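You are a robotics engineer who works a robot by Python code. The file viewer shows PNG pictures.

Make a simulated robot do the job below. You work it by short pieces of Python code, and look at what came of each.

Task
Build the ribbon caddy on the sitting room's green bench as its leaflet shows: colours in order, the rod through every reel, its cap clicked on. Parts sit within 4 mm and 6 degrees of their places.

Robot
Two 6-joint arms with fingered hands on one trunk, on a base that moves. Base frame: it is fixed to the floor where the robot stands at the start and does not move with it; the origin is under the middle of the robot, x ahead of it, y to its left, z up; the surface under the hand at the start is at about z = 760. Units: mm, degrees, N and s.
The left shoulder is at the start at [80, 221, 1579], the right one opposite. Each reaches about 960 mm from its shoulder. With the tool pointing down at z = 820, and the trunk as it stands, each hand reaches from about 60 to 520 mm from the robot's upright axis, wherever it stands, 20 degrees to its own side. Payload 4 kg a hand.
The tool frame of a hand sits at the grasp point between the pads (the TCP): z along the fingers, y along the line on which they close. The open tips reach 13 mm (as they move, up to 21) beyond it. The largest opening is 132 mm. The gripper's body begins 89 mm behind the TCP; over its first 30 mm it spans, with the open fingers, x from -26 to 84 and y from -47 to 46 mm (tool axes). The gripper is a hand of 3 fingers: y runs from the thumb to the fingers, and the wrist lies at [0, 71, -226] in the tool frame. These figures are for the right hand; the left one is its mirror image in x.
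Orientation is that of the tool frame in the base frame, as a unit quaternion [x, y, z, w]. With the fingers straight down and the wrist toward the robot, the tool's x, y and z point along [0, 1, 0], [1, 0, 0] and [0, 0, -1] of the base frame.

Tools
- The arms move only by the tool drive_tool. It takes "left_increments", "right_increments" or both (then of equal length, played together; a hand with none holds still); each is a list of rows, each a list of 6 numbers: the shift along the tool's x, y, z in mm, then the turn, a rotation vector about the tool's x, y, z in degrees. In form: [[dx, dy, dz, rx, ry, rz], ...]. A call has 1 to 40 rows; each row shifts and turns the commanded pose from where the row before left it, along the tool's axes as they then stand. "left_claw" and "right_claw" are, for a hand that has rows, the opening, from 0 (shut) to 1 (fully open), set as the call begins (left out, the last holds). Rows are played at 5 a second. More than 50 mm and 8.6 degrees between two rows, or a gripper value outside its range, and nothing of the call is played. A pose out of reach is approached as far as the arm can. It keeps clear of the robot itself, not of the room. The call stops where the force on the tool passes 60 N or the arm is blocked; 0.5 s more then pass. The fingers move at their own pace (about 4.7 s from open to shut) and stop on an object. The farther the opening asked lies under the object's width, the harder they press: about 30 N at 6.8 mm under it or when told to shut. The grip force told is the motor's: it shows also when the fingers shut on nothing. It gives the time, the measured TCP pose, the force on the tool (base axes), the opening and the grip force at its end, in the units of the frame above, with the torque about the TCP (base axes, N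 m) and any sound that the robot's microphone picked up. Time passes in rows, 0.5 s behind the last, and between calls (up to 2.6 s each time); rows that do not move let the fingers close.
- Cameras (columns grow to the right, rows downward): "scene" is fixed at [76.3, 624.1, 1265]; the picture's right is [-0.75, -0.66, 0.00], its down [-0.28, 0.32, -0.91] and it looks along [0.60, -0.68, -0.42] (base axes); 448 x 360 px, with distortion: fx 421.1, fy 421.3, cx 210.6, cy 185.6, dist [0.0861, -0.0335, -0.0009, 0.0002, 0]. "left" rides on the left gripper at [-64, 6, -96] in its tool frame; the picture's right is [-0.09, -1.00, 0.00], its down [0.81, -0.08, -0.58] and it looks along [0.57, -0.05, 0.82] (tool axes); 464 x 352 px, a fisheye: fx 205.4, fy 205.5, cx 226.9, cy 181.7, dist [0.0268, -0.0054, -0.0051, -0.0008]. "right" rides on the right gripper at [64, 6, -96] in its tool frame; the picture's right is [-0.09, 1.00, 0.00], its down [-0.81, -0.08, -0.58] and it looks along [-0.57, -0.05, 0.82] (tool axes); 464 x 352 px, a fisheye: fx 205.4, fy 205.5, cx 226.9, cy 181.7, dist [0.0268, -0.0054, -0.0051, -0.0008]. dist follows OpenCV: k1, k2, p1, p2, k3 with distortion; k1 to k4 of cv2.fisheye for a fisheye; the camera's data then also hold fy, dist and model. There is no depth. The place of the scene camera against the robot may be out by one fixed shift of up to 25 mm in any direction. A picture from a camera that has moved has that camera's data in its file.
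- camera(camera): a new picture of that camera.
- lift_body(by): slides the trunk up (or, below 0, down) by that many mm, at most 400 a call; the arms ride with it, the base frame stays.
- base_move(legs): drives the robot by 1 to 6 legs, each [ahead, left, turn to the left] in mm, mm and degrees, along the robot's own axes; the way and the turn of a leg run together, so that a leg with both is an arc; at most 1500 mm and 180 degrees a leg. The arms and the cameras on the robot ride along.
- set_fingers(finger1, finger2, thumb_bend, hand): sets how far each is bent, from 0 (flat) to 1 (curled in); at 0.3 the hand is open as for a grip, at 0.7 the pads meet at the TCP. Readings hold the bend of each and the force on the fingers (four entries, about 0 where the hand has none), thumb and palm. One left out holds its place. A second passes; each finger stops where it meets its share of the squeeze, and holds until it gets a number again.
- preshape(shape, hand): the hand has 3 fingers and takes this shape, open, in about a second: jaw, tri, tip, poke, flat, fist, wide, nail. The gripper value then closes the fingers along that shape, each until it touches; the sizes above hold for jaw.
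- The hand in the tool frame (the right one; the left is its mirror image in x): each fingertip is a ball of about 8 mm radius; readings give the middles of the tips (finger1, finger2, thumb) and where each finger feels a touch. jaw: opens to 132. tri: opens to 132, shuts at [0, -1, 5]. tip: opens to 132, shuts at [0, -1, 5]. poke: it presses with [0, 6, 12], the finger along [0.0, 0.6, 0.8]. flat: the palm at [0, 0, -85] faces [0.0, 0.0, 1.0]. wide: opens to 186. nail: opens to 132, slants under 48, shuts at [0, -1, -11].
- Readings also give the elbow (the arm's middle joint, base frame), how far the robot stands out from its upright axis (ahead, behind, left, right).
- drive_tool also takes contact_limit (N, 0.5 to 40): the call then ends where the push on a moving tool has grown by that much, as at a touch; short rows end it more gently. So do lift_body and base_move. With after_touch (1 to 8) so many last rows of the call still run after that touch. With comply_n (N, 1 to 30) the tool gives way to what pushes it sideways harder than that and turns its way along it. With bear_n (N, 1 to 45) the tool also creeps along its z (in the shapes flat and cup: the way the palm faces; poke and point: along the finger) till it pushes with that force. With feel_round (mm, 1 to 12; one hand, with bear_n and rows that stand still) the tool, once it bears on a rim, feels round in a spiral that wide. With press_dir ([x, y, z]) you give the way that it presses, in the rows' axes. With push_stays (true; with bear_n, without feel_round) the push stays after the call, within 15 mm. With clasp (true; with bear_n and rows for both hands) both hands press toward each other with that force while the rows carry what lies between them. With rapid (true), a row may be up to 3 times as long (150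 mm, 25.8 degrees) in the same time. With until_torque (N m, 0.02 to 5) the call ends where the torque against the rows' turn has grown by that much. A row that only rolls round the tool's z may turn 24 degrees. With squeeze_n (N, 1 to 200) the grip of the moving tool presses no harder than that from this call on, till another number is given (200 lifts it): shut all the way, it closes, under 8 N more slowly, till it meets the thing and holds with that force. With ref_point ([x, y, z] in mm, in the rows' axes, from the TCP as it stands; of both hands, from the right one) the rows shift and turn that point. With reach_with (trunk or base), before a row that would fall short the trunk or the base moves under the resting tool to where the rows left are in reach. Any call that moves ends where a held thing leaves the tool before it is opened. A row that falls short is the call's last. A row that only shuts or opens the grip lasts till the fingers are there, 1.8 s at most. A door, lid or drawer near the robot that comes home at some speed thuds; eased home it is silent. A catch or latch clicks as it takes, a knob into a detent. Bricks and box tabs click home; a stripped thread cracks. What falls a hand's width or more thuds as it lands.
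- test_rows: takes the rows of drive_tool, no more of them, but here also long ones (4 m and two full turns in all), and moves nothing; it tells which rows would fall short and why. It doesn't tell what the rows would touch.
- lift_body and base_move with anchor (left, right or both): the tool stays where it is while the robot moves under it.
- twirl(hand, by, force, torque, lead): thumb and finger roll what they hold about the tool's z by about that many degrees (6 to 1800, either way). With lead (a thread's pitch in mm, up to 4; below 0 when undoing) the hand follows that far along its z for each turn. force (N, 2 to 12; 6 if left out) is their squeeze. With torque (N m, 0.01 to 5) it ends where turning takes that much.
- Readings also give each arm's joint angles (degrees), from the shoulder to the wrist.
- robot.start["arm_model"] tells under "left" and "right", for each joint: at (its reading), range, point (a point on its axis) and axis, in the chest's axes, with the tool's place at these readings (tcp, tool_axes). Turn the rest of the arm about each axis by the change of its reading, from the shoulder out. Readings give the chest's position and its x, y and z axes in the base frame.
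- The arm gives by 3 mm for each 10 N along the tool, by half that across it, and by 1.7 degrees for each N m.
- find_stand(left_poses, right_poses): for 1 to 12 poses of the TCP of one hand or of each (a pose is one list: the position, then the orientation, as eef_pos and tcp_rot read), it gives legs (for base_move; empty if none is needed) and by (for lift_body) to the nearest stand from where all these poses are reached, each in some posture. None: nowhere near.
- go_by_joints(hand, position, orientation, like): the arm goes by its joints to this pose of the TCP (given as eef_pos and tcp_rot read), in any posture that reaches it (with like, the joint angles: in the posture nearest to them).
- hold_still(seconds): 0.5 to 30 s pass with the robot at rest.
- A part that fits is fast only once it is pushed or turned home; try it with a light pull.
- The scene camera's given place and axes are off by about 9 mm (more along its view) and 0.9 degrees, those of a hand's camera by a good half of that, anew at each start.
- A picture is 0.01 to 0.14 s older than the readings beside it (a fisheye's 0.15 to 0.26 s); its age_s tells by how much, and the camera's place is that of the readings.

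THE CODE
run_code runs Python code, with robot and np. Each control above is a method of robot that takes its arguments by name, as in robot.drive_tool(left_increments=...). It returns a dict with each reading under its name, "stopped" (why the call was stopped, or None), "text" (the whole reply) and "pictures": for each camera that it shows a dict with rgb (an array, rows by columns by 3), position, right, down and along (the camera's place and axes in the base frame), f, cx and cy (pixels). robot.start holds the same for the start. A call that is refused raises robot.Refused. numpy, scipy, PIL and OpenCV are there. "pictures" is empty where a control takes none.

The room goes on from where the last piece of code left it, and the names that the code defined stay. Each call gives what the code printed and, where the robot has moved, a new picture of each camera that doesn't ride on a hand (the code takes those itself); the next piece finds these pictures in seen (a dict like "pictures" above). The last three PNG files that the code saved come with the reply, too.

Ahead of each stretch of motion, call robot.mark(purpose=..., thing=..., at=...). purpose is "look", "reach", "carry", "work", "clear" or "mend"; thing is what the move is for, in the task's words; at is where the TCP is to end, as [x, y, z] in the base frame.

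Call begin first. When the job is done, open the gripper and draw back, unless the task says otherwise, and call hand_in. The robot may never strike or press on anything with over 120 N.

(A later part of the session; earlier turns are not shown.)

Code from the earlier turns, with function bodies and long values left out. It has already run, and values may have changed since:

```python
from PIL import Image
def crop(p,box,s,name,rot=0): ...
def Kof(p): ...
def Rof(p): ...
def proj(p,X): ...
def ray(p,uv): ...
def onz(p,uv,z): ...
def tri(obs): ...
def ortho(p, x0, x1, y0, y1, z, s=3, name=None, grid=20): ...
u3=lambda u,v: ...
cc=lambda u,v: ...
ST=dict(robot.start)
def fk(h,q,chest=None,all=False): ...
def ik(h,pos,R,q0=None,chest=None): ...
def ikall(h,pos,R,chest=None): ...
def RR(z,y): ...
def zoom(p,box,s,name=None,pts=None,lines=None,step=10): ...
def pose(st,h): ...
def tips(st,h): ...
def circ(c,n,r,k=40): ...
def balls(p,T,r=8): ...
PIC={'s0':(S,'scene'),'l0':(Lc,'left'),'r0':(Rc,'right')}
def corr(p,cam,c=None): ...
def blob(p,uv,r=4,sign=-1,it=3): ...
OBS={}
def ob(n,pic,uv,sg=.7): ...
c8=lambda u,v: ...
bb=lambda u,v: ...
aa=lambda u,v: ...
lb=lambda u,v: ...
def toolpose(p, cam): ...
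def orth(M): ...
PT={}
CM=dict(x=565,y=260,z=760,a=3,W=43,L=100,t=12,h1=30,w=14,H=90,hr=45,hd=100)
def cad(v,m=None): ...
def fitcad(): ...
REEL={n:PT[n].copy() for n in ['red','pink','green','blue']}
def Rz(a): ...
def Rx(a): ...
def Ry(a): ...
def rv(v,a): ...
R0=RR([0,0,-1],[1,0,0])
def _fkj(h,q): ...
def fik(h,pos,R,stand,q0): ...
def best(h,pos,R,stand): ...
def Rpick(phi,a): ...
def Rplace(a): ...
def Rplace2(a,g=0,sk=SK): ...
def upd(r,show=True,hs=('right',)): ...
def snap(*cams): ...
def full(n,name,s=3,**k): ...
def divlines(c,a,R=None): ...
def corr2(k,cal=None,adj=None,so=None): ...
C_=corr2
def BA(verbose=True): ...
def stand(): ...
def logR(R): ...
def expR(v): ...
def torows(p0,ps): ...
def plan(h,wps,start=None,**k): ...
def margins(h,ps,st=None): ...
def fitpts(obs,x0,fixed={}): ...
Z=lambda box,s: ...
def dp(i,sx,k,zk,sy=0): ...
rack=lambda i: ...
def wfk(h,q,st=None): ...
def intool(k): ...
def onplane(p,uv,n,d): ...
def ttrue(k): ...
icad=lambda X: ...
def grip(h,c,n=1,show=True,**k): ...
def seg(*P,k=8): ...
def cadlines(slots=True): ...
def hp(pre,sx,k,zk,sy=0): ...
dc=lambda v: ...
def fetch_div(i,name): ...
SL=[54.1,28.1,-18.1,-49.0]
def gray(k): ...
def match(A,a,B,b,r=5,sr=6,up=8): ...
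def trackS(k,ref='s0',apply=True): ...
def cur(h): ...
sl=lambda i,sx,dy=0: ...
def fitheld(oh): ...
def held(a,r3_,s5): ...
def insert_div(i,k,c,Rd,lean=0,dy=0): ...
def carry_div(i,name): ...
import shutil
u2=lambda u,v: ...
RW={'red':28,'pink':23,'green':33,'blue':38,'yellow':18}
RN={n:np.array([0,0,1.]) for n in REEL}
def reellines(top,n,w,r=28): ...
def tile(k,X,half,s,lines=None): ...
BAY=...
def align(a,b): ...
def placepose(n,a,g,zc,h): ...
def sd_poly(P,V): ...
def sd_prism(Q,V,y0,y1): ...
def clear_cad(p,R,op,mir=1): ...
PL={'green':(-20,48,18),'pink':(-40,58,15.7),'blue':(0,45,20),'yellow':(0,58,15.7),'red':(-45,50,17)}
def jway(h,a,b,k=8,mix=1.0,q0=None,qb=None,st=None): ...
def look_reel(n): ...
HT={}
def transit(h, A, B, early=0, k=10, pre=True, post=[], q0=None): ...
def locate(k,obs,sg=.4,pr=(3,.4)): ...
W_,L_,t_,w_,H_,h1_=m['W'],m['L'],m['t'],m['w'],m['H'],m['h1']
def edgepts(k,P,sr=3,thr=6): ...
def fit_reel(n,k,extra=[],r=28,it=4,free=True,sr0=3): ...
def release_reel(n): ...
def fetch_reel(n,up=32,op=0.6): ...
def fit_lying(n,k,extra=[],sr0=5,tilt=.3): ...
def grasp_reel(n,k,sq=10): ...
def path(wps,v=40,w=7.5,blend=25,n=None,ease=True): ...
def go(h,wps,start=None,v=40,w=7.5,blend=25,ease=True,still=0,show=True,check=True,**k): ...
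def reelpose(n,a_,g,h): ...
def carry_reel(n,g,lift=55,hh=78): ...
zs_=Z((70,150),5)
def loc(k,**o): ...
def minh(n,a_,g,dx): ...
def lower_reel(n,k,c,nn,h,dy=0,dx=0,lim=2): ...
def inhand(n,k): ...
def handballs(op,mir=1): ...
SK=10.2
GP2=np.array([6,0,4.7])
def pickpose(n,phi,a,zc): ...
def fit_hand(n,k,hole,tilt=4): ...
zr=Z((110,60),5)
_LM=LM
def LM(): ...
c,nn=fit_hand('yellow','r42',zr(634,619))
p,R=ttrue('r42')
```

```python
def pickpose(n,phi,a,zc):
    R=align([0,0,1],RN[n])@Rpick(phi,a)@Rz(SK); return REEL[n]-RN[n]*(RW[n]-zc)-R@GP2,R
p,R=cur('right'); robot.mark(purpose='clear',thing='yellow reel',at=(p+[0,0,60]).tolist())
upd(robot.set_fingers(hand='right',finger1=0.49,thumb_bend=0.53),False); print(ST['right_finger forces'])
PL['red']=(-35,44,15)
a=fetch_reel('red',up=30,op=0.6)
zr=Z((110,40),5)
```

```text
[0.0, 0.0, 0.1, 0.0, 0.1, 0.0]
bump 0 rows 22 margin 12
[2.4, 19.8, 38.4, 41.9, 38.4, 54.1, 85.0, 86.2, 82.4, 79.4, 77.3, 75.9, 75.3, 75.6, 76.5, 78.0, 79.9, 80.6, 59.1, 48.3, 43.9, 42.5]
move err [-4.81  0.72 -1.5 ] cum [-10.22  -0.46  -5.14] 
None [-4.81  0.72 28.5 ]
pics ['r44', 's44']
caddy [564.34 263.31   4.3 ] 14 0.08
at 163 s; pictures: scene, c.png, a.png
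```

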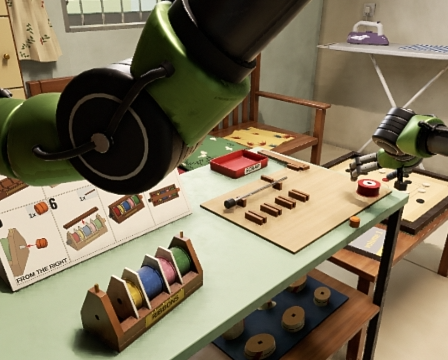

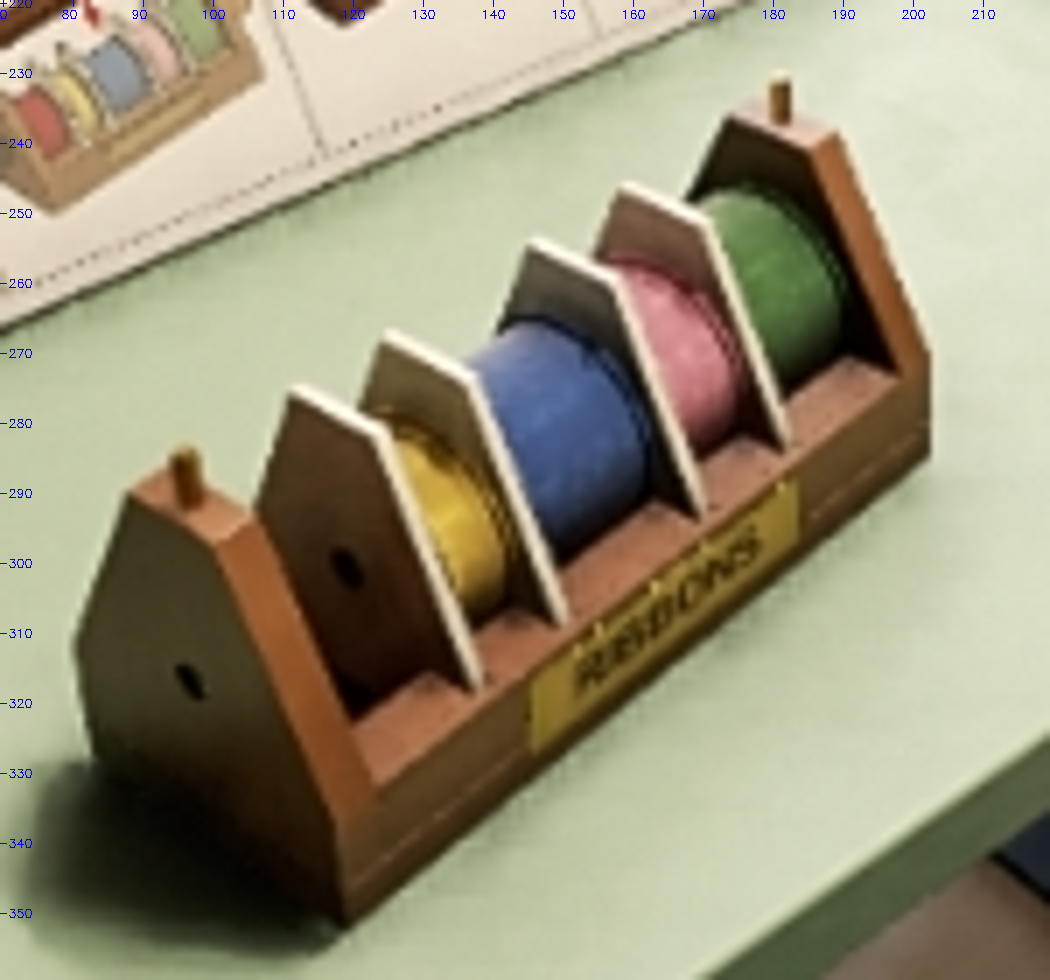

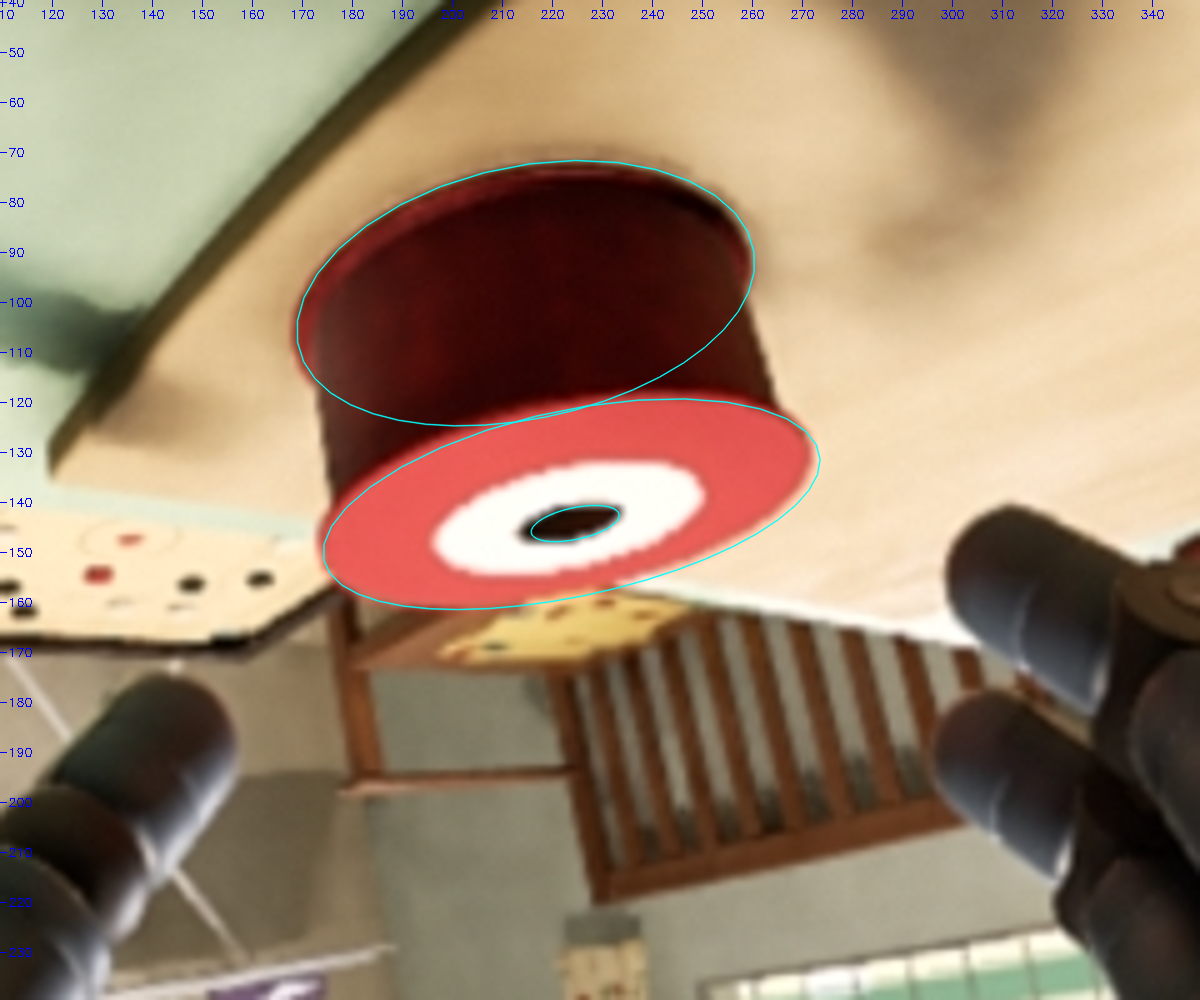

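```python
t,nn,w=fit_lying('red','r44',[zr(570,524)],sr0=3); print(t,nn,w); REEL['red']=t
gp,gR=pickpose('red',*PL['red'])
go('right',[(gp+[-1.5,0,0],gR)],start=ttrue('r44'),v=10,right_claw=0.51,squeeze_n=16,show=False); print(cur('right')[0]-gp,ST['right_wrist_force'],ST['right_finger forces'])
a=snap('right'); t2,n2,w2=fit_lying('red',a[0],[],tilt=.5,sr0=4); p,R=ttrue(a[0]); off=t2-13*n2-(p+R@GP2); print('off',off)
if np.linalg.norm(off)<4.5:
    REEL['red']=t2; HT['red']=(R.T@(t2-p),R.T@n2)
    upd(robot.set_fingers(hand='right',finger1=0.60,finger2=0.38,thumb_bend=0.56),False); print(ST['right_finger forces'],ST['right_fingertips'])
    if ST['right_finger forces'][0]>3 and ST['right_finger forces'][4]>3:
        y=(ST['right_fingertips'][0][1]+ST['right_fingertips'][2][1])/2; c_=HT['red'][0]-13*HT['red'][1]; HT['red']=(HT['red'][0]+[0,y+1-c_[1],0],HT['red'][1])
        print([(g,round(best('right',*reelpose('red',44,g,5),stand())[1])) for g in(3,6,9)])
        a=carry_reel('red',7)
```

```text
fit [-0.39 -0.43 -0.67  0.26  0.18 27.17] 0.6
[ 460.4  -393.54  795.69] [0.   0.01 1.  ] 27.170600701745727
move err [ 2.91 -0.29  0.17] cum [-7.31 -0.75 -4.97] 
[ 1.16  0.48 -0.21] [0.1, 0.1, 1.2] [0.1, 0.0, 0.0, 0.1, 0.0, 0.0]
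pics ['r45']
fit [-0.17  0.73  0.34  0.01  0.08 27.23] 0.9
off [-1.27  0.58 -0.46]
[7.1, 0.0, 0.1, 0.1, 7.3, 0.0] [[12.5, 37.7, 6.2], [-11.6, 60.1, 5.3], [-0.1, -30.5, 4.5]]
[(3, -99), (6, 7), (9, 15)]
[(4, (-1.1, 'trough')), (8, (2.9, 'trough')), (12, (4.3, 'd1')), (16, (5.6, 'd1')), (20, (6.7, 'd1')), (24, (7.9, 'd1'))]
bump 0 rows 22 margin 14
29.4 [[-269.0, 128.0], [-226.0, 131.0], [-183.0, 132.0], [-140.0, 134.0], [-97.0, 135.0], [-54.0, 136.0], [-11.0, 136.0], [32.0, 137.0], [61.0, 132.0], [64.0, 121.0], [65.0, 117.0], [65.0, 116.0]]
move err [-3.26  0.59 -1.36] cum [-10.57  -0.15  -6.33] 
[7.2, 0.0, 0.0, 0.0, 7.4, 0.0]
pics ['r46', 's46']
at 171 s; pictures: scene, b.png, a.png, c.png
```

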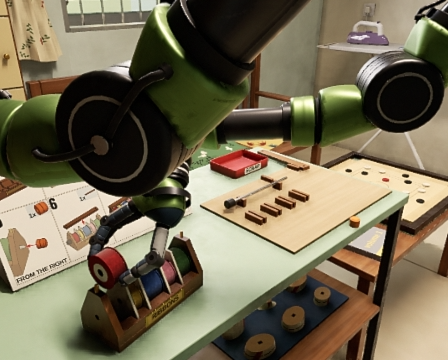

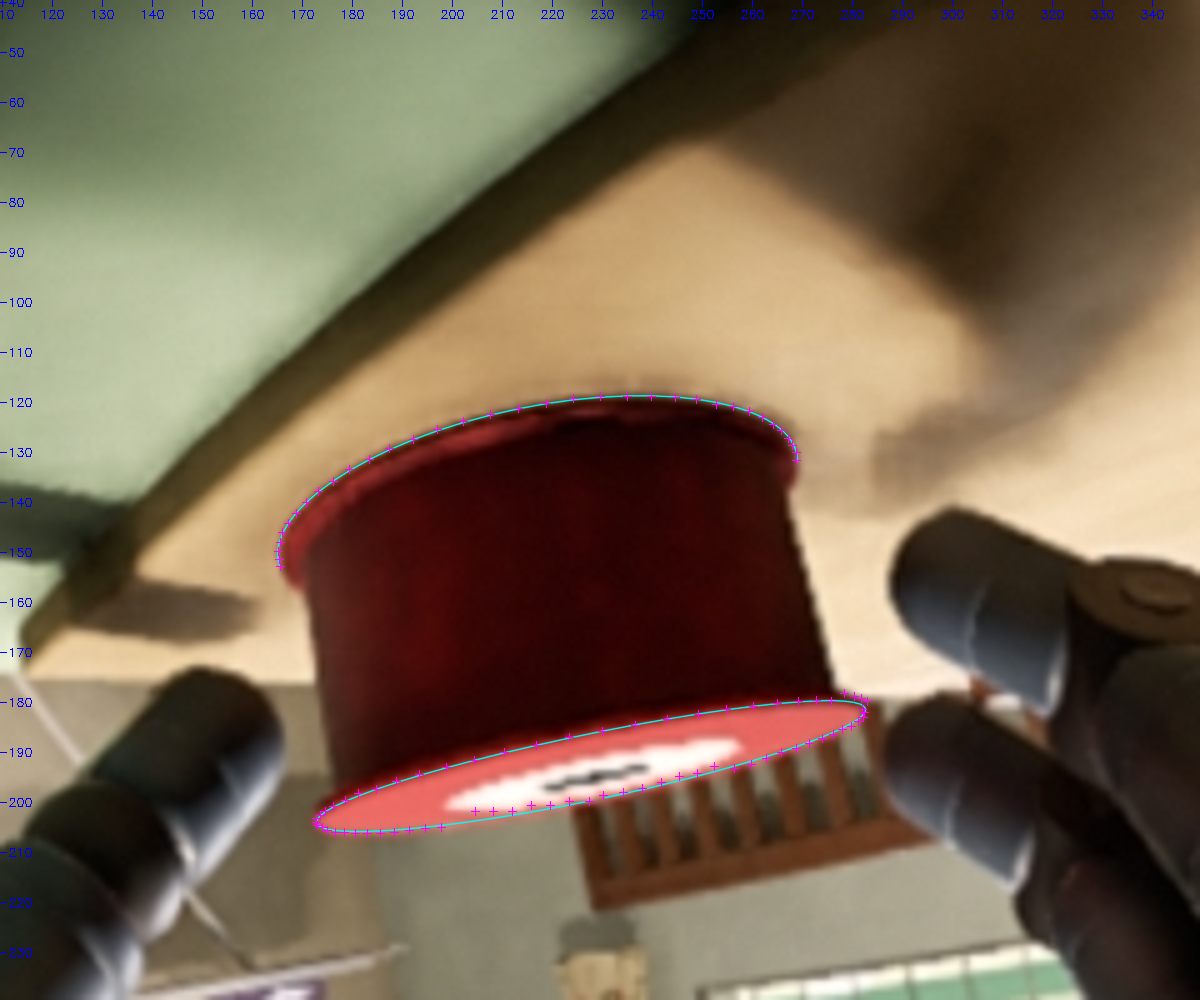

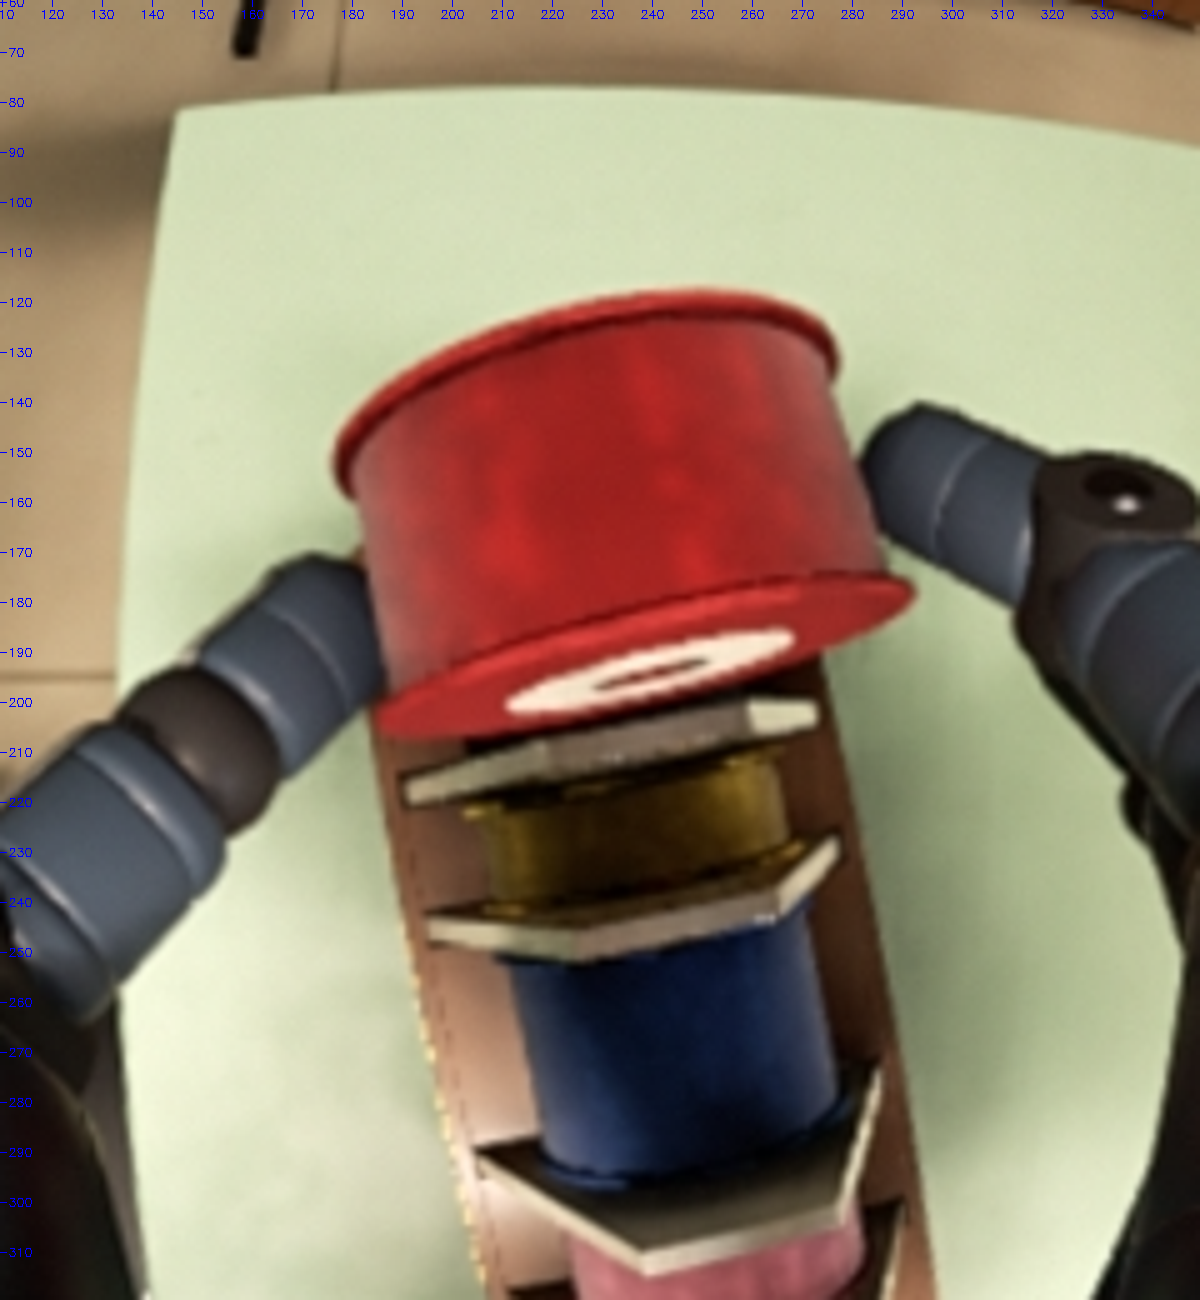

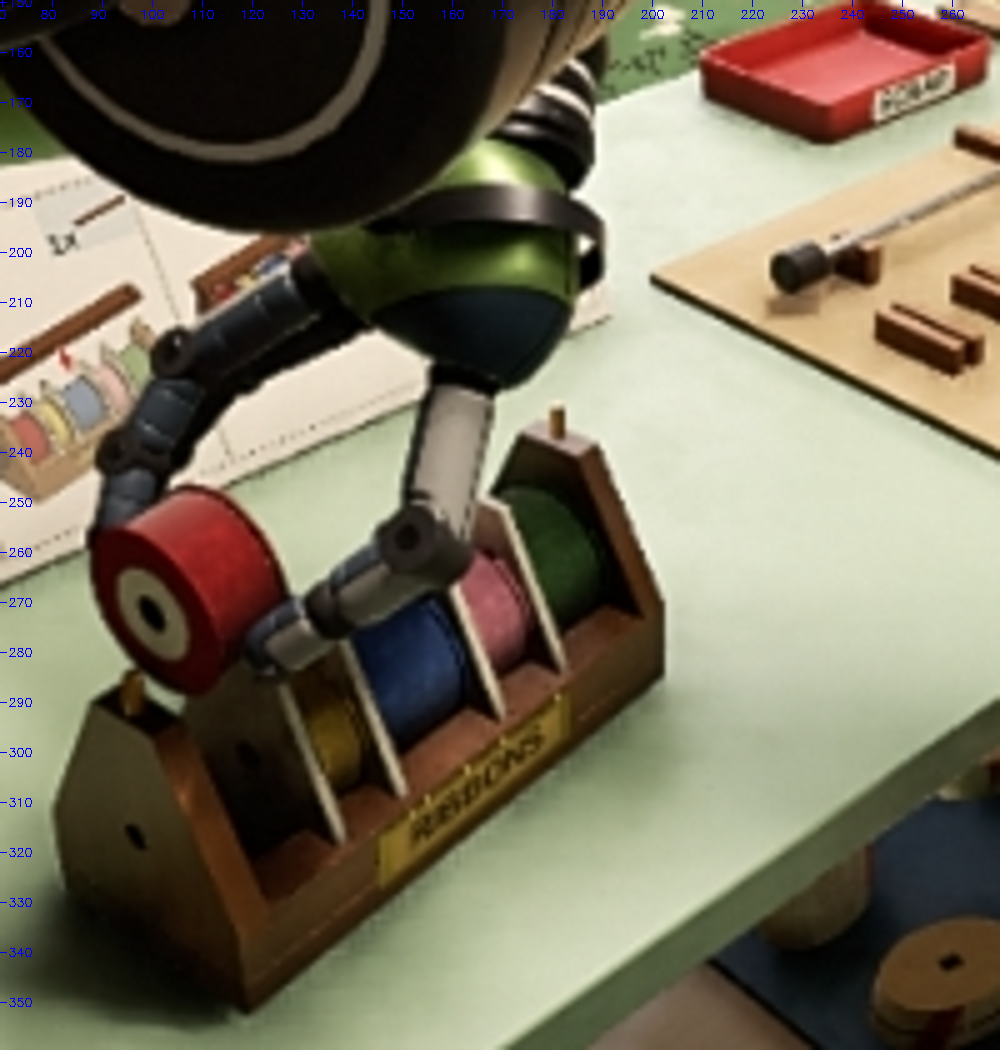

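```python
zr=Z((110,60),5); RW['red']=27.5
loc('r46',n1=(405,791),f1=(817,715),n2=(429,927),f2=(837,845),n3=(478,1162),f3=(880,1075),tn1=(547,762),tf1=(750,717),tn2=(578,946),tf2=(777,904),tn3=(643,1264),tf3=(846,1223))
c,nn=fit_hand('red','r46',zr(652,673))
e=proj(C_('s46'),c-nn*RW['red']/2)-blob(PIC['s46'][0],zs_(151,613),3.5); print('scene check',e); shutil.copy('b.png','d.png')
if np.abs(e).max()<1 and abs((nn@Rz(CM['a']))[1])>.998: a=lower_reel('red','r46',c,nn,8,dy=0,dx=-2)
```

```text
adj [ 0.41 -2.53  0.42 -0.06  0.03 -0.55] res [ 0.1  0.1 -0.8 -0.   0.2  0.4  0.5  0.4  0.1 -0.1 -0.1 -0.3 -0.9 -1.5  0.  -0.4  0.2  0.6  2.1  0.2 -0.1  0.3 -0.9 -1.2]
fit [ 0.05  0.45 -1.54  1.98  0.75 27.52] 1.25
(array([-2.97,  7.02, -3.8 ]), array([-0.69,  0.16, -0.7 ])) centre [ -2.99  73.   118.69] axis [ 0.05 -1.    0.02] bay 72.0
scene check [0.41 0.96]
move err [ 0.28 -1.   -0.05] cum [-10.29  -1.15  -6.38] 
[-0.1, 0.4, 0.0] [7.2, 0.1, 0.1, 0.0, 7.4, 0.0]
reel centre [-1.67 70.84 52.15]
pics ['r47', 's47']
caddy [564.3  263.4    4.25] 7 0.08
at 175 s; pictures: scene, d.png, a.png, c.png
```

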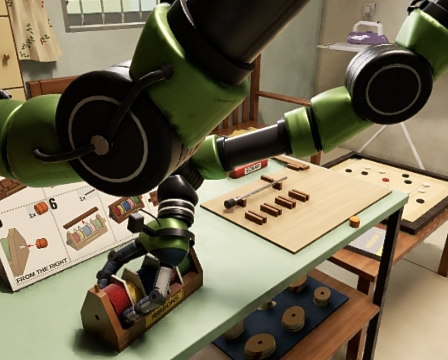

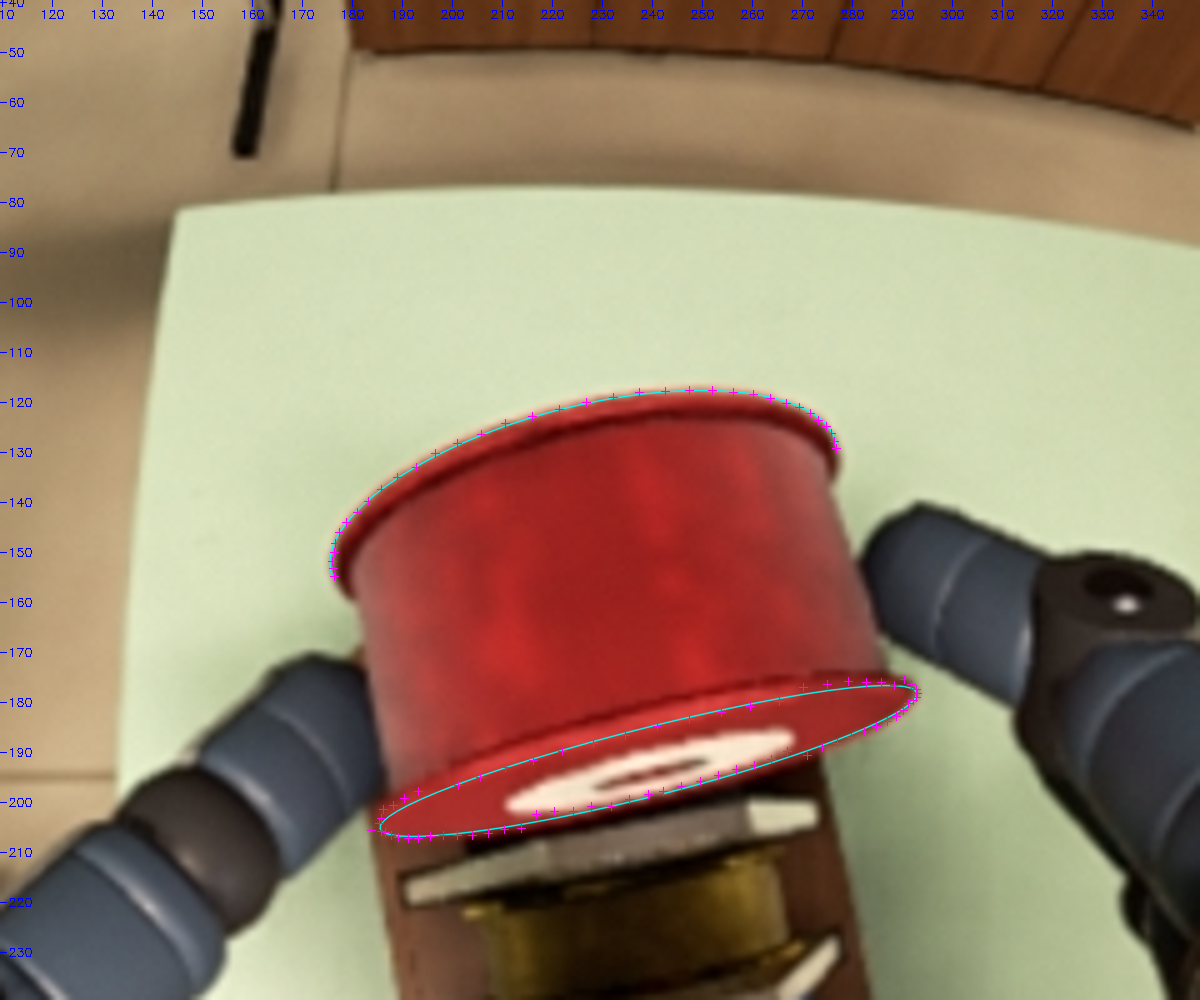

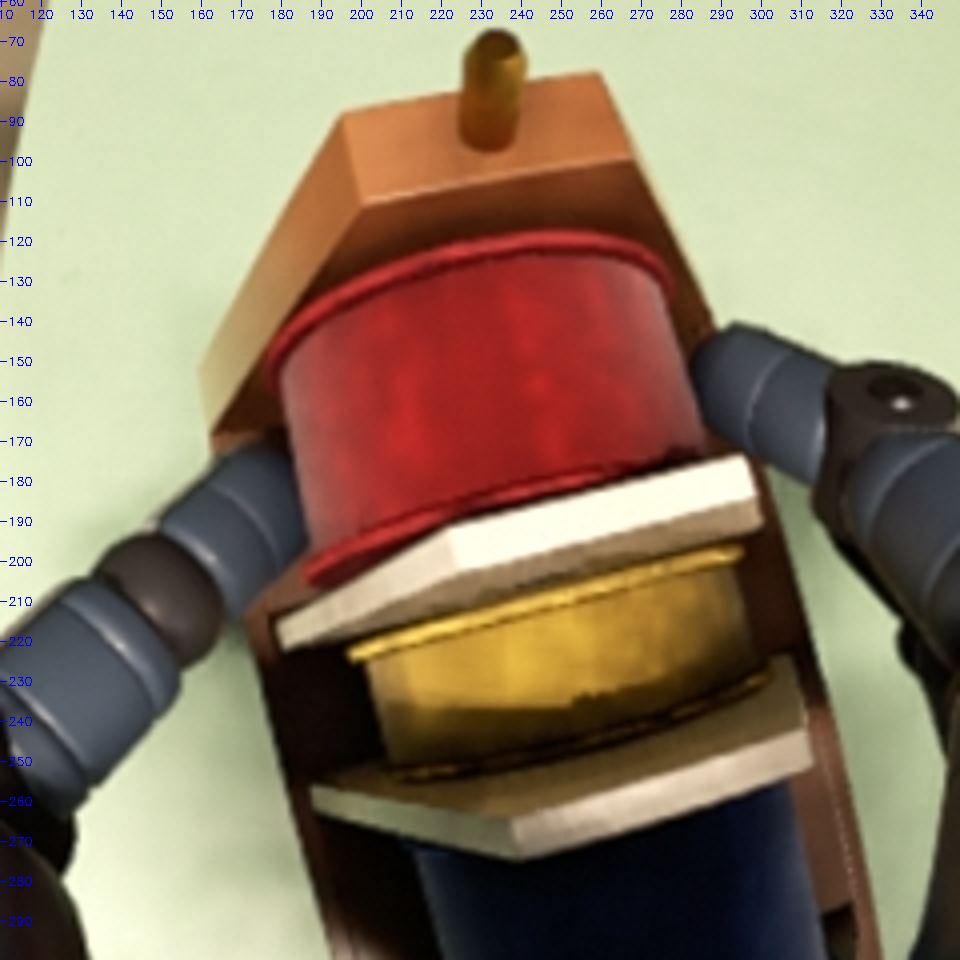

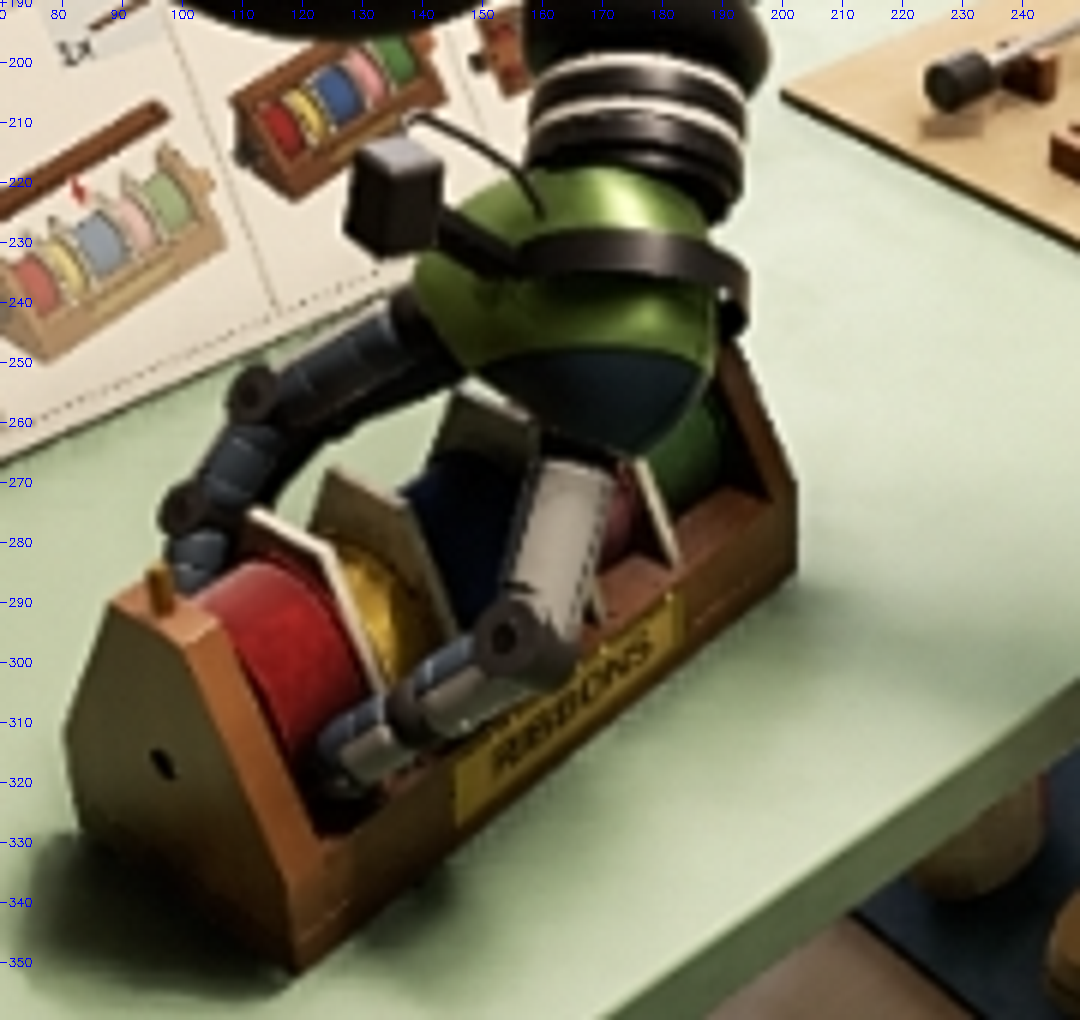

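```python
tipP=tri([(C_('r2'),u3(1059,139)),(C_('r3'),u3(1184,154)),(C_('r14'),u2(813,109)),(C_('r18'),u2(715,90)),(C_('r21'),u2(575,67)),(C_('r1'),u3(613,551)),(C_('r0'),u3(703,418)),(C_('r24'),u2(397,309))]); print(tipP)
knP=tri([(C_('r2'),u3(653,134)),(C_('r3'),u3(639,119)),(C_('r5'),u3(636,114)),(C_('r14'),u2(264,109)),(C_('r18'),u2(145,155)),(C_('r1'),u3(587,186))]); print(knP)
ob('cap','r26',u3(170,497),.7); print(tri([(C_(k),o[:2]) for k,o in OBS['cap'].items() if k in('r24','r25','r26','r0','r1')]))
def cyl(cam,a,b,r):
    a,b=np.array(a,float),np.array(b,float); P=np.linspace(a,b,24); d=(b-a)/np.linalg.norm(b-a); s=np.cross(d,a-cam['position']); s/=np.linalg.norm(s)
    return [P+r*s,P-r*s,circ(a,d,r),circ(b,d,r)]
def rodlines(cam,k0,d,RL,KL=22,KR=11,r=3.5): return cyl(cam,k0,k0+RL*d,r)+cyl(cam,k0,k0-KL*d,KR)
d=tipP[0]-knP[0]; d[2]=0; RL=np.linalg.norm(d); d/=RL; k0=np.r_[knP[0][:2],(tipP[0][2]+knP[0][2])/2]; print(RL,d,k0)
A_=zoom(C_('r5'),(160,5,340,70),7,lines=rodlines(C_('r5'),k0,d,RL)); B_=zoom(C_('r21'),(130,5,310,70),7,lines=rodlines(C_('r21'),k0,d,RL)); D_=zoom(C_('r21'),(210,15,300,50),14); E_=zoom(C_('r39'),(150,185,240,225),14,lines=rodlines(C_('r39'),k0,d,RL))
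Image.fromarray(np.vstack([A_,B_])).save('a.png'); Image.fromarray(np.vstack([D_,E_])).save('b.png')
cp=PT['cap']; Image.fromarray(np.hstack([tile(k,cp-[0,0,9],32,7,cyl(C_(k),[cp[0],cp[1],760.5],[cp[0],cp[1],776],9)) for k in('r24','r25','r26')])).save('c.png')
```

```text
(array([ 646.59, -302.3 ,  786.77]), [1.0, 1.0, 1.5, 0.3, 0.4, 0.6, 1.1, 2.2])
(array([664.78, -90.68, 790.95]), [0.5, 0.8, 0.3, 0.3, 0.4, 0.5])
(array([ 418.69, -226.08,  777.59]), [1.1, 2.6, 1.0, 0.8, 2.0])
212.39765748111722 [-0.09 -1.    0.  ] [664.78 -90.68 788.86]
at 175 s; pictures: a.png, b.png, c.png
```

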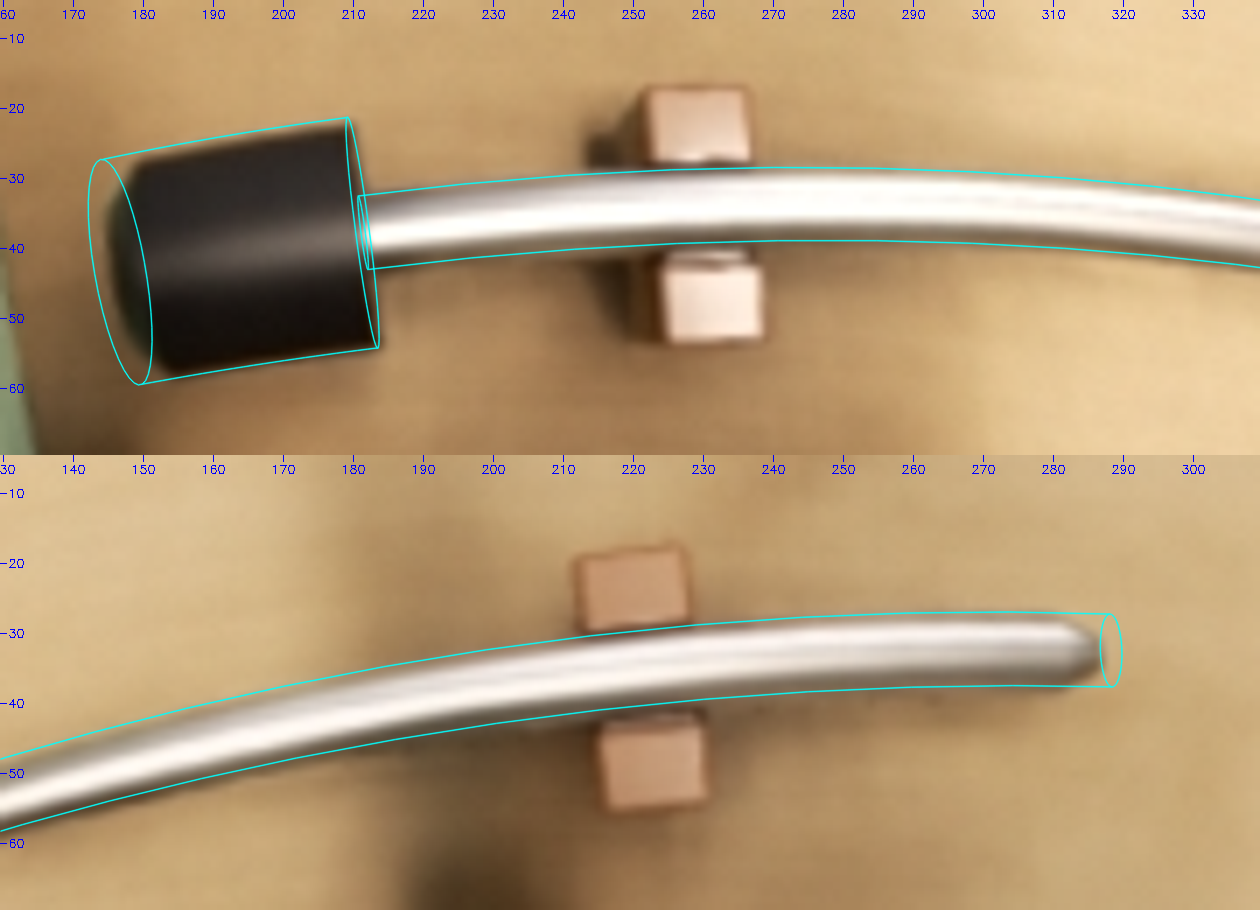

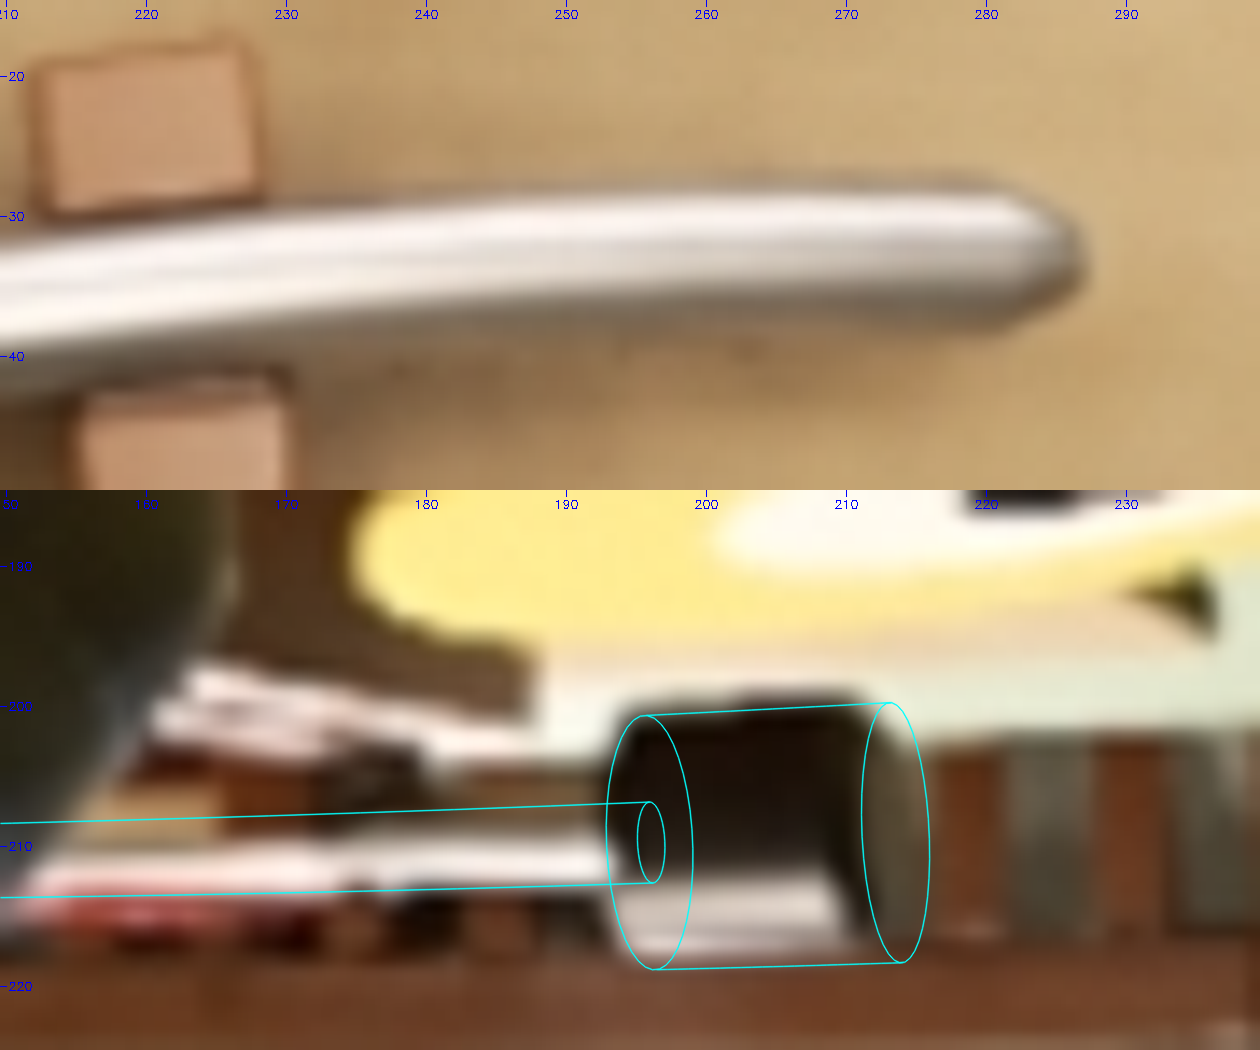

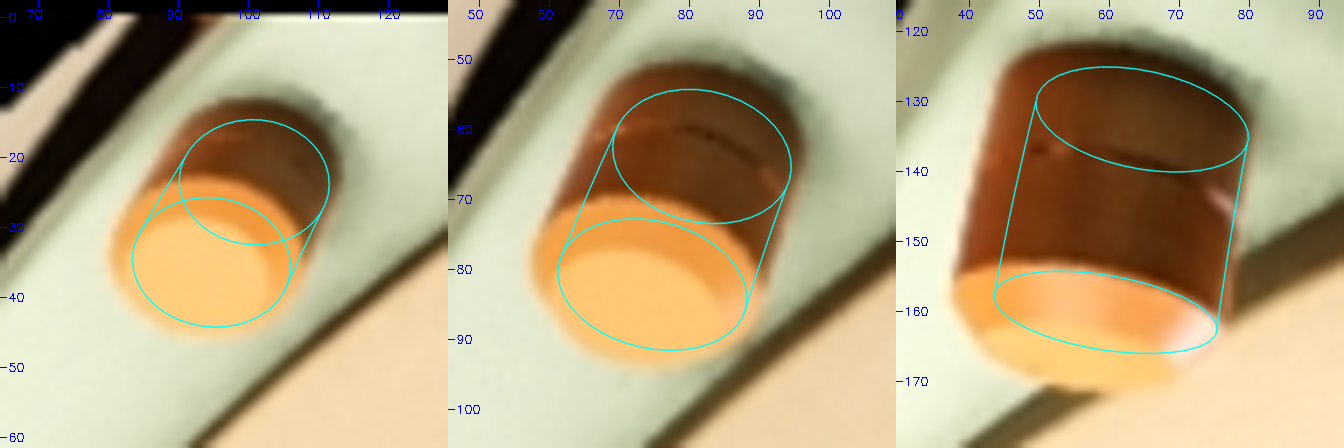

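```python
ROD0=np.array([664.8,-90.7,788.6]); RODD=d.copy(); aR=np.degrees(np.arctan2(d[0],-d[1])); print(aR)
Rrod=lambda az,g:Rz(az)@Ry(-g)@R0@Rz(180)
SG=62
for cz in (1430,1400,1370):
    st=(57,80,0,cz); print(cz)
    for g in (15,25,32):
        q,m=fik('left',ROD0+SG*RODD-Rrod(aR,g)@[0,0,4.5],Rrod(aR,g),st,[-45,40,0,40,-60,-35,-100]); out=[(q.round().tolist(),round(m))]
        for ey in (258,190,121):
            q,m=fik('left',cad([0,ey,44])-Rrod(CM['a'],g)@[0,0,4.5],Rrod(CM['a'],g),st,[30,0,0,90,-117,46,-77]); out.append((q[4:].round().tolist(),round(m)))
        print('  ',g,out)
    print('   cap pick',[(ph,round(best('right',[418,-226,777],Rpick(ph,80),st)[1])) for ph in range(-150,61,30)])
    print('   cap place',[(g,[round(best('right',cad([0,ey,z]),Rplace2(80,g,0),st)[1]) for ey,z in((-115,44),(-150,60))]) for g in (10,20,30,40,50)])
```

```text
-4.914528287555386
1430
   15 [([-48.0, 54.0, 0.0, 13.0, -79.0, -35.0, -74.0], -99), ([-142.0, 46.0, -49.0], 22), ([-151.0, 40.0, -37.0], 13), ([-166.0, 35.0, -18.0], -2)]
   25 [([-51.0, 50.0, 0.0, 13.0, -95.0, -40.0, -59.0], -99), ([-123.0, 40.0, -67.0], 41), ([-131.0, 31.0, -56.0], 33), ([-151.0, 21.0, -32.0], 13)]
   32 [([-52.0, 44.0, 0.0, 13.0, -100.0, -45.0, -57.0], -99), ([-108.0, 38.0, -82.0], 56), ([-110.0, 27.0, -76.0], 51), ([-123.0, 14.0, -60.0], 41)]
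   cap pick [(-150, -8), (-120, -13), (-90, -11), (-60, 0), (-30, 16), (0, 39), (30, 39), (60, 1)]
   cap place [(10, [-99, -99]), (20, [-99, -99]), (30, [-99, -99]), (40, [-99, 0]), (50, [-99, 18])]
1400
   15 [([-48.0, 46.0, 0.0, 20.0, -63.0, -39.0, -94.0], 5), ([-144.0, 50.0, -45.0], 20), ([-153.0, 44.0, -33.0], 11), ([-167.0, 40.0, -16.0], -3)]
   25 [([-51.0, 39.0, 0.0, 27.0, -77.0, -42.0, -83.0], 12), ([-128.0, 43.0, -60.0], 36), ([-137.0, 34.0, -49.0], 27), ([-156.0, 26.0, -27.0], 8)]
   32 [([-52.0, 39.0, 0.0, 25.0, -91.0, -44.0, -70.0], 10), ([-114.0, 40.0, -74.0], 50), ([-119.0, 29.0, -67.0], 45), ([-137.0, 17.0, -46.0], 27)]
   cap pick [(-150, -12), (-120, -18), (-90, -15), (-60, -5), (-30, 13), (0, 35), (30, 33), (60, 1)]
   cap place [(10, [-99, -99]), (20, [-99, -99]), (30, [-99, 13]), (40, [16, 16]), (50, [25, 21])]
1370
   15 [([-48.0, 39.0, 0.0, 38.0, -52.0, -45.0, -109.0], 23), ([-147.0, 54.0, -42.0], 17), ([-155.0, 49.0, -30.0], 9), ([-168.0, 44.0, -14.0], -4)]
   25 [([-51.0, 35.0, 0.0, 42.0, -68.0, -45.0, -96.0], 27), ([-132.0, 46.0, -55.0], 32), ([-141.0, 38.0, -43.0], 23), ([-159.0, 30.0, -23.0], 5)]
   32 [([-52.0, 33.0, 0.0, 41.0, -80.0, -45.0, -85.0], 26), ([-119.0, 42.0, -68.0], 45), ([-126.0, 32.0, -59.0], 38), ([-146.0, 21.0, -37.0], 18)]
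   cap pick [(-150, -17), (-120, -23), (-90, -20), (-60, -9), (-30, 9), (0, 31), (30, 28), (60, 1)]
   cap place [(10, [-99, 3]), (20, [9, 4]), (30, [13, 7]), (40, [17, 11]), (50, [22, 16])]
at 175 s; pictures: none, as the robot has not moved
```

```python
import inspect
print(cur('right')); print(icad(cur('right')[0])); print(cur('left'))
print(ST.keys())
print(CM)
```

```text
(array([551.14, 323.21, 812.06]), array([[-0.02,  0.99,  0.16],
       [ 0.69, -0.1 ,  0.71],
       [ 0.72,  0.12, -0.68]]))
[-8.69 60.61 51.3 ]
(array([736.49, 542.73, 898.82]), array([[-0.38,  0.82,  0.44],
       [ 0.93,  0.33,  0.18],
       [-0.  ,  0.47, -0.88]]))
dict_keys(['stopped', 'text', 'clock', 'left_eef_pos', 'left_tcp_rot', 'left_wrist_force', 'left_ft_torque', 'left_grip_width', 'left_grasp_force', 'left_shape', 'left_bend', 'left_finger forces', 'left_fingertips', 'left_joint angles', 'left_elbow', 'right_eef_pos', 'right_tcp_rot', 'right_wrist_force', 'right_ft_torque', 'right_grip_width', 'right_grasp_force', 'right_shape', 'right_bend', 'right_finger forces', 'right_fingertips', 'right_joint angles', 'right_elbow', 'trunk travel left (down, up)', 'robot x, y, heading', 'stands out', 'chest position', 'chest axes', 'pictures', 'arm_model', "left joints allow a turn about the tool's z of", "right joints allow a turn about the tool's z of", 'left_mean force', 'right_mean force', 'right_touch', 'stopped in row 7 (right hand)', 'stopped in row 5 (right hand)', 'stopped in row 6 (right hand)', 'stopped in row 12 (right hand)', 'stopped in row 8 (right hand)', 'stopped in row 16 (right hand)', 'stopped in row 17 (right hand)'])
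{'x': np.float64(564.3034586339613), 'y': np.float64(263.4034613483167), 'z': np.float64(760.7630020615788), 'a': np.float64(4.250503014329085), 'W': np.float64(43.23723518872281), 'L': np.float64(99.29461844040647), 't': np.float64(11.579861837298038), 'h1': np.float64(31.19796174344919), 'w': np.float64(13.935358944753736), 'H': np.float64(87.48141384288526), 'hr': np.float64(44.21003435710428), 'hd': np.float64(99.83745297956511), 's0': np.float64(53.474498494586726), 's1': np.float64(28.040497251351827), 's2': np.float64(-18.066424094826797), 's3': np.float64(-48.95153112481679), 'sw': np.float64(39.70052325676646)}
at 175 s; pictures: none, as the robot has not moved
```

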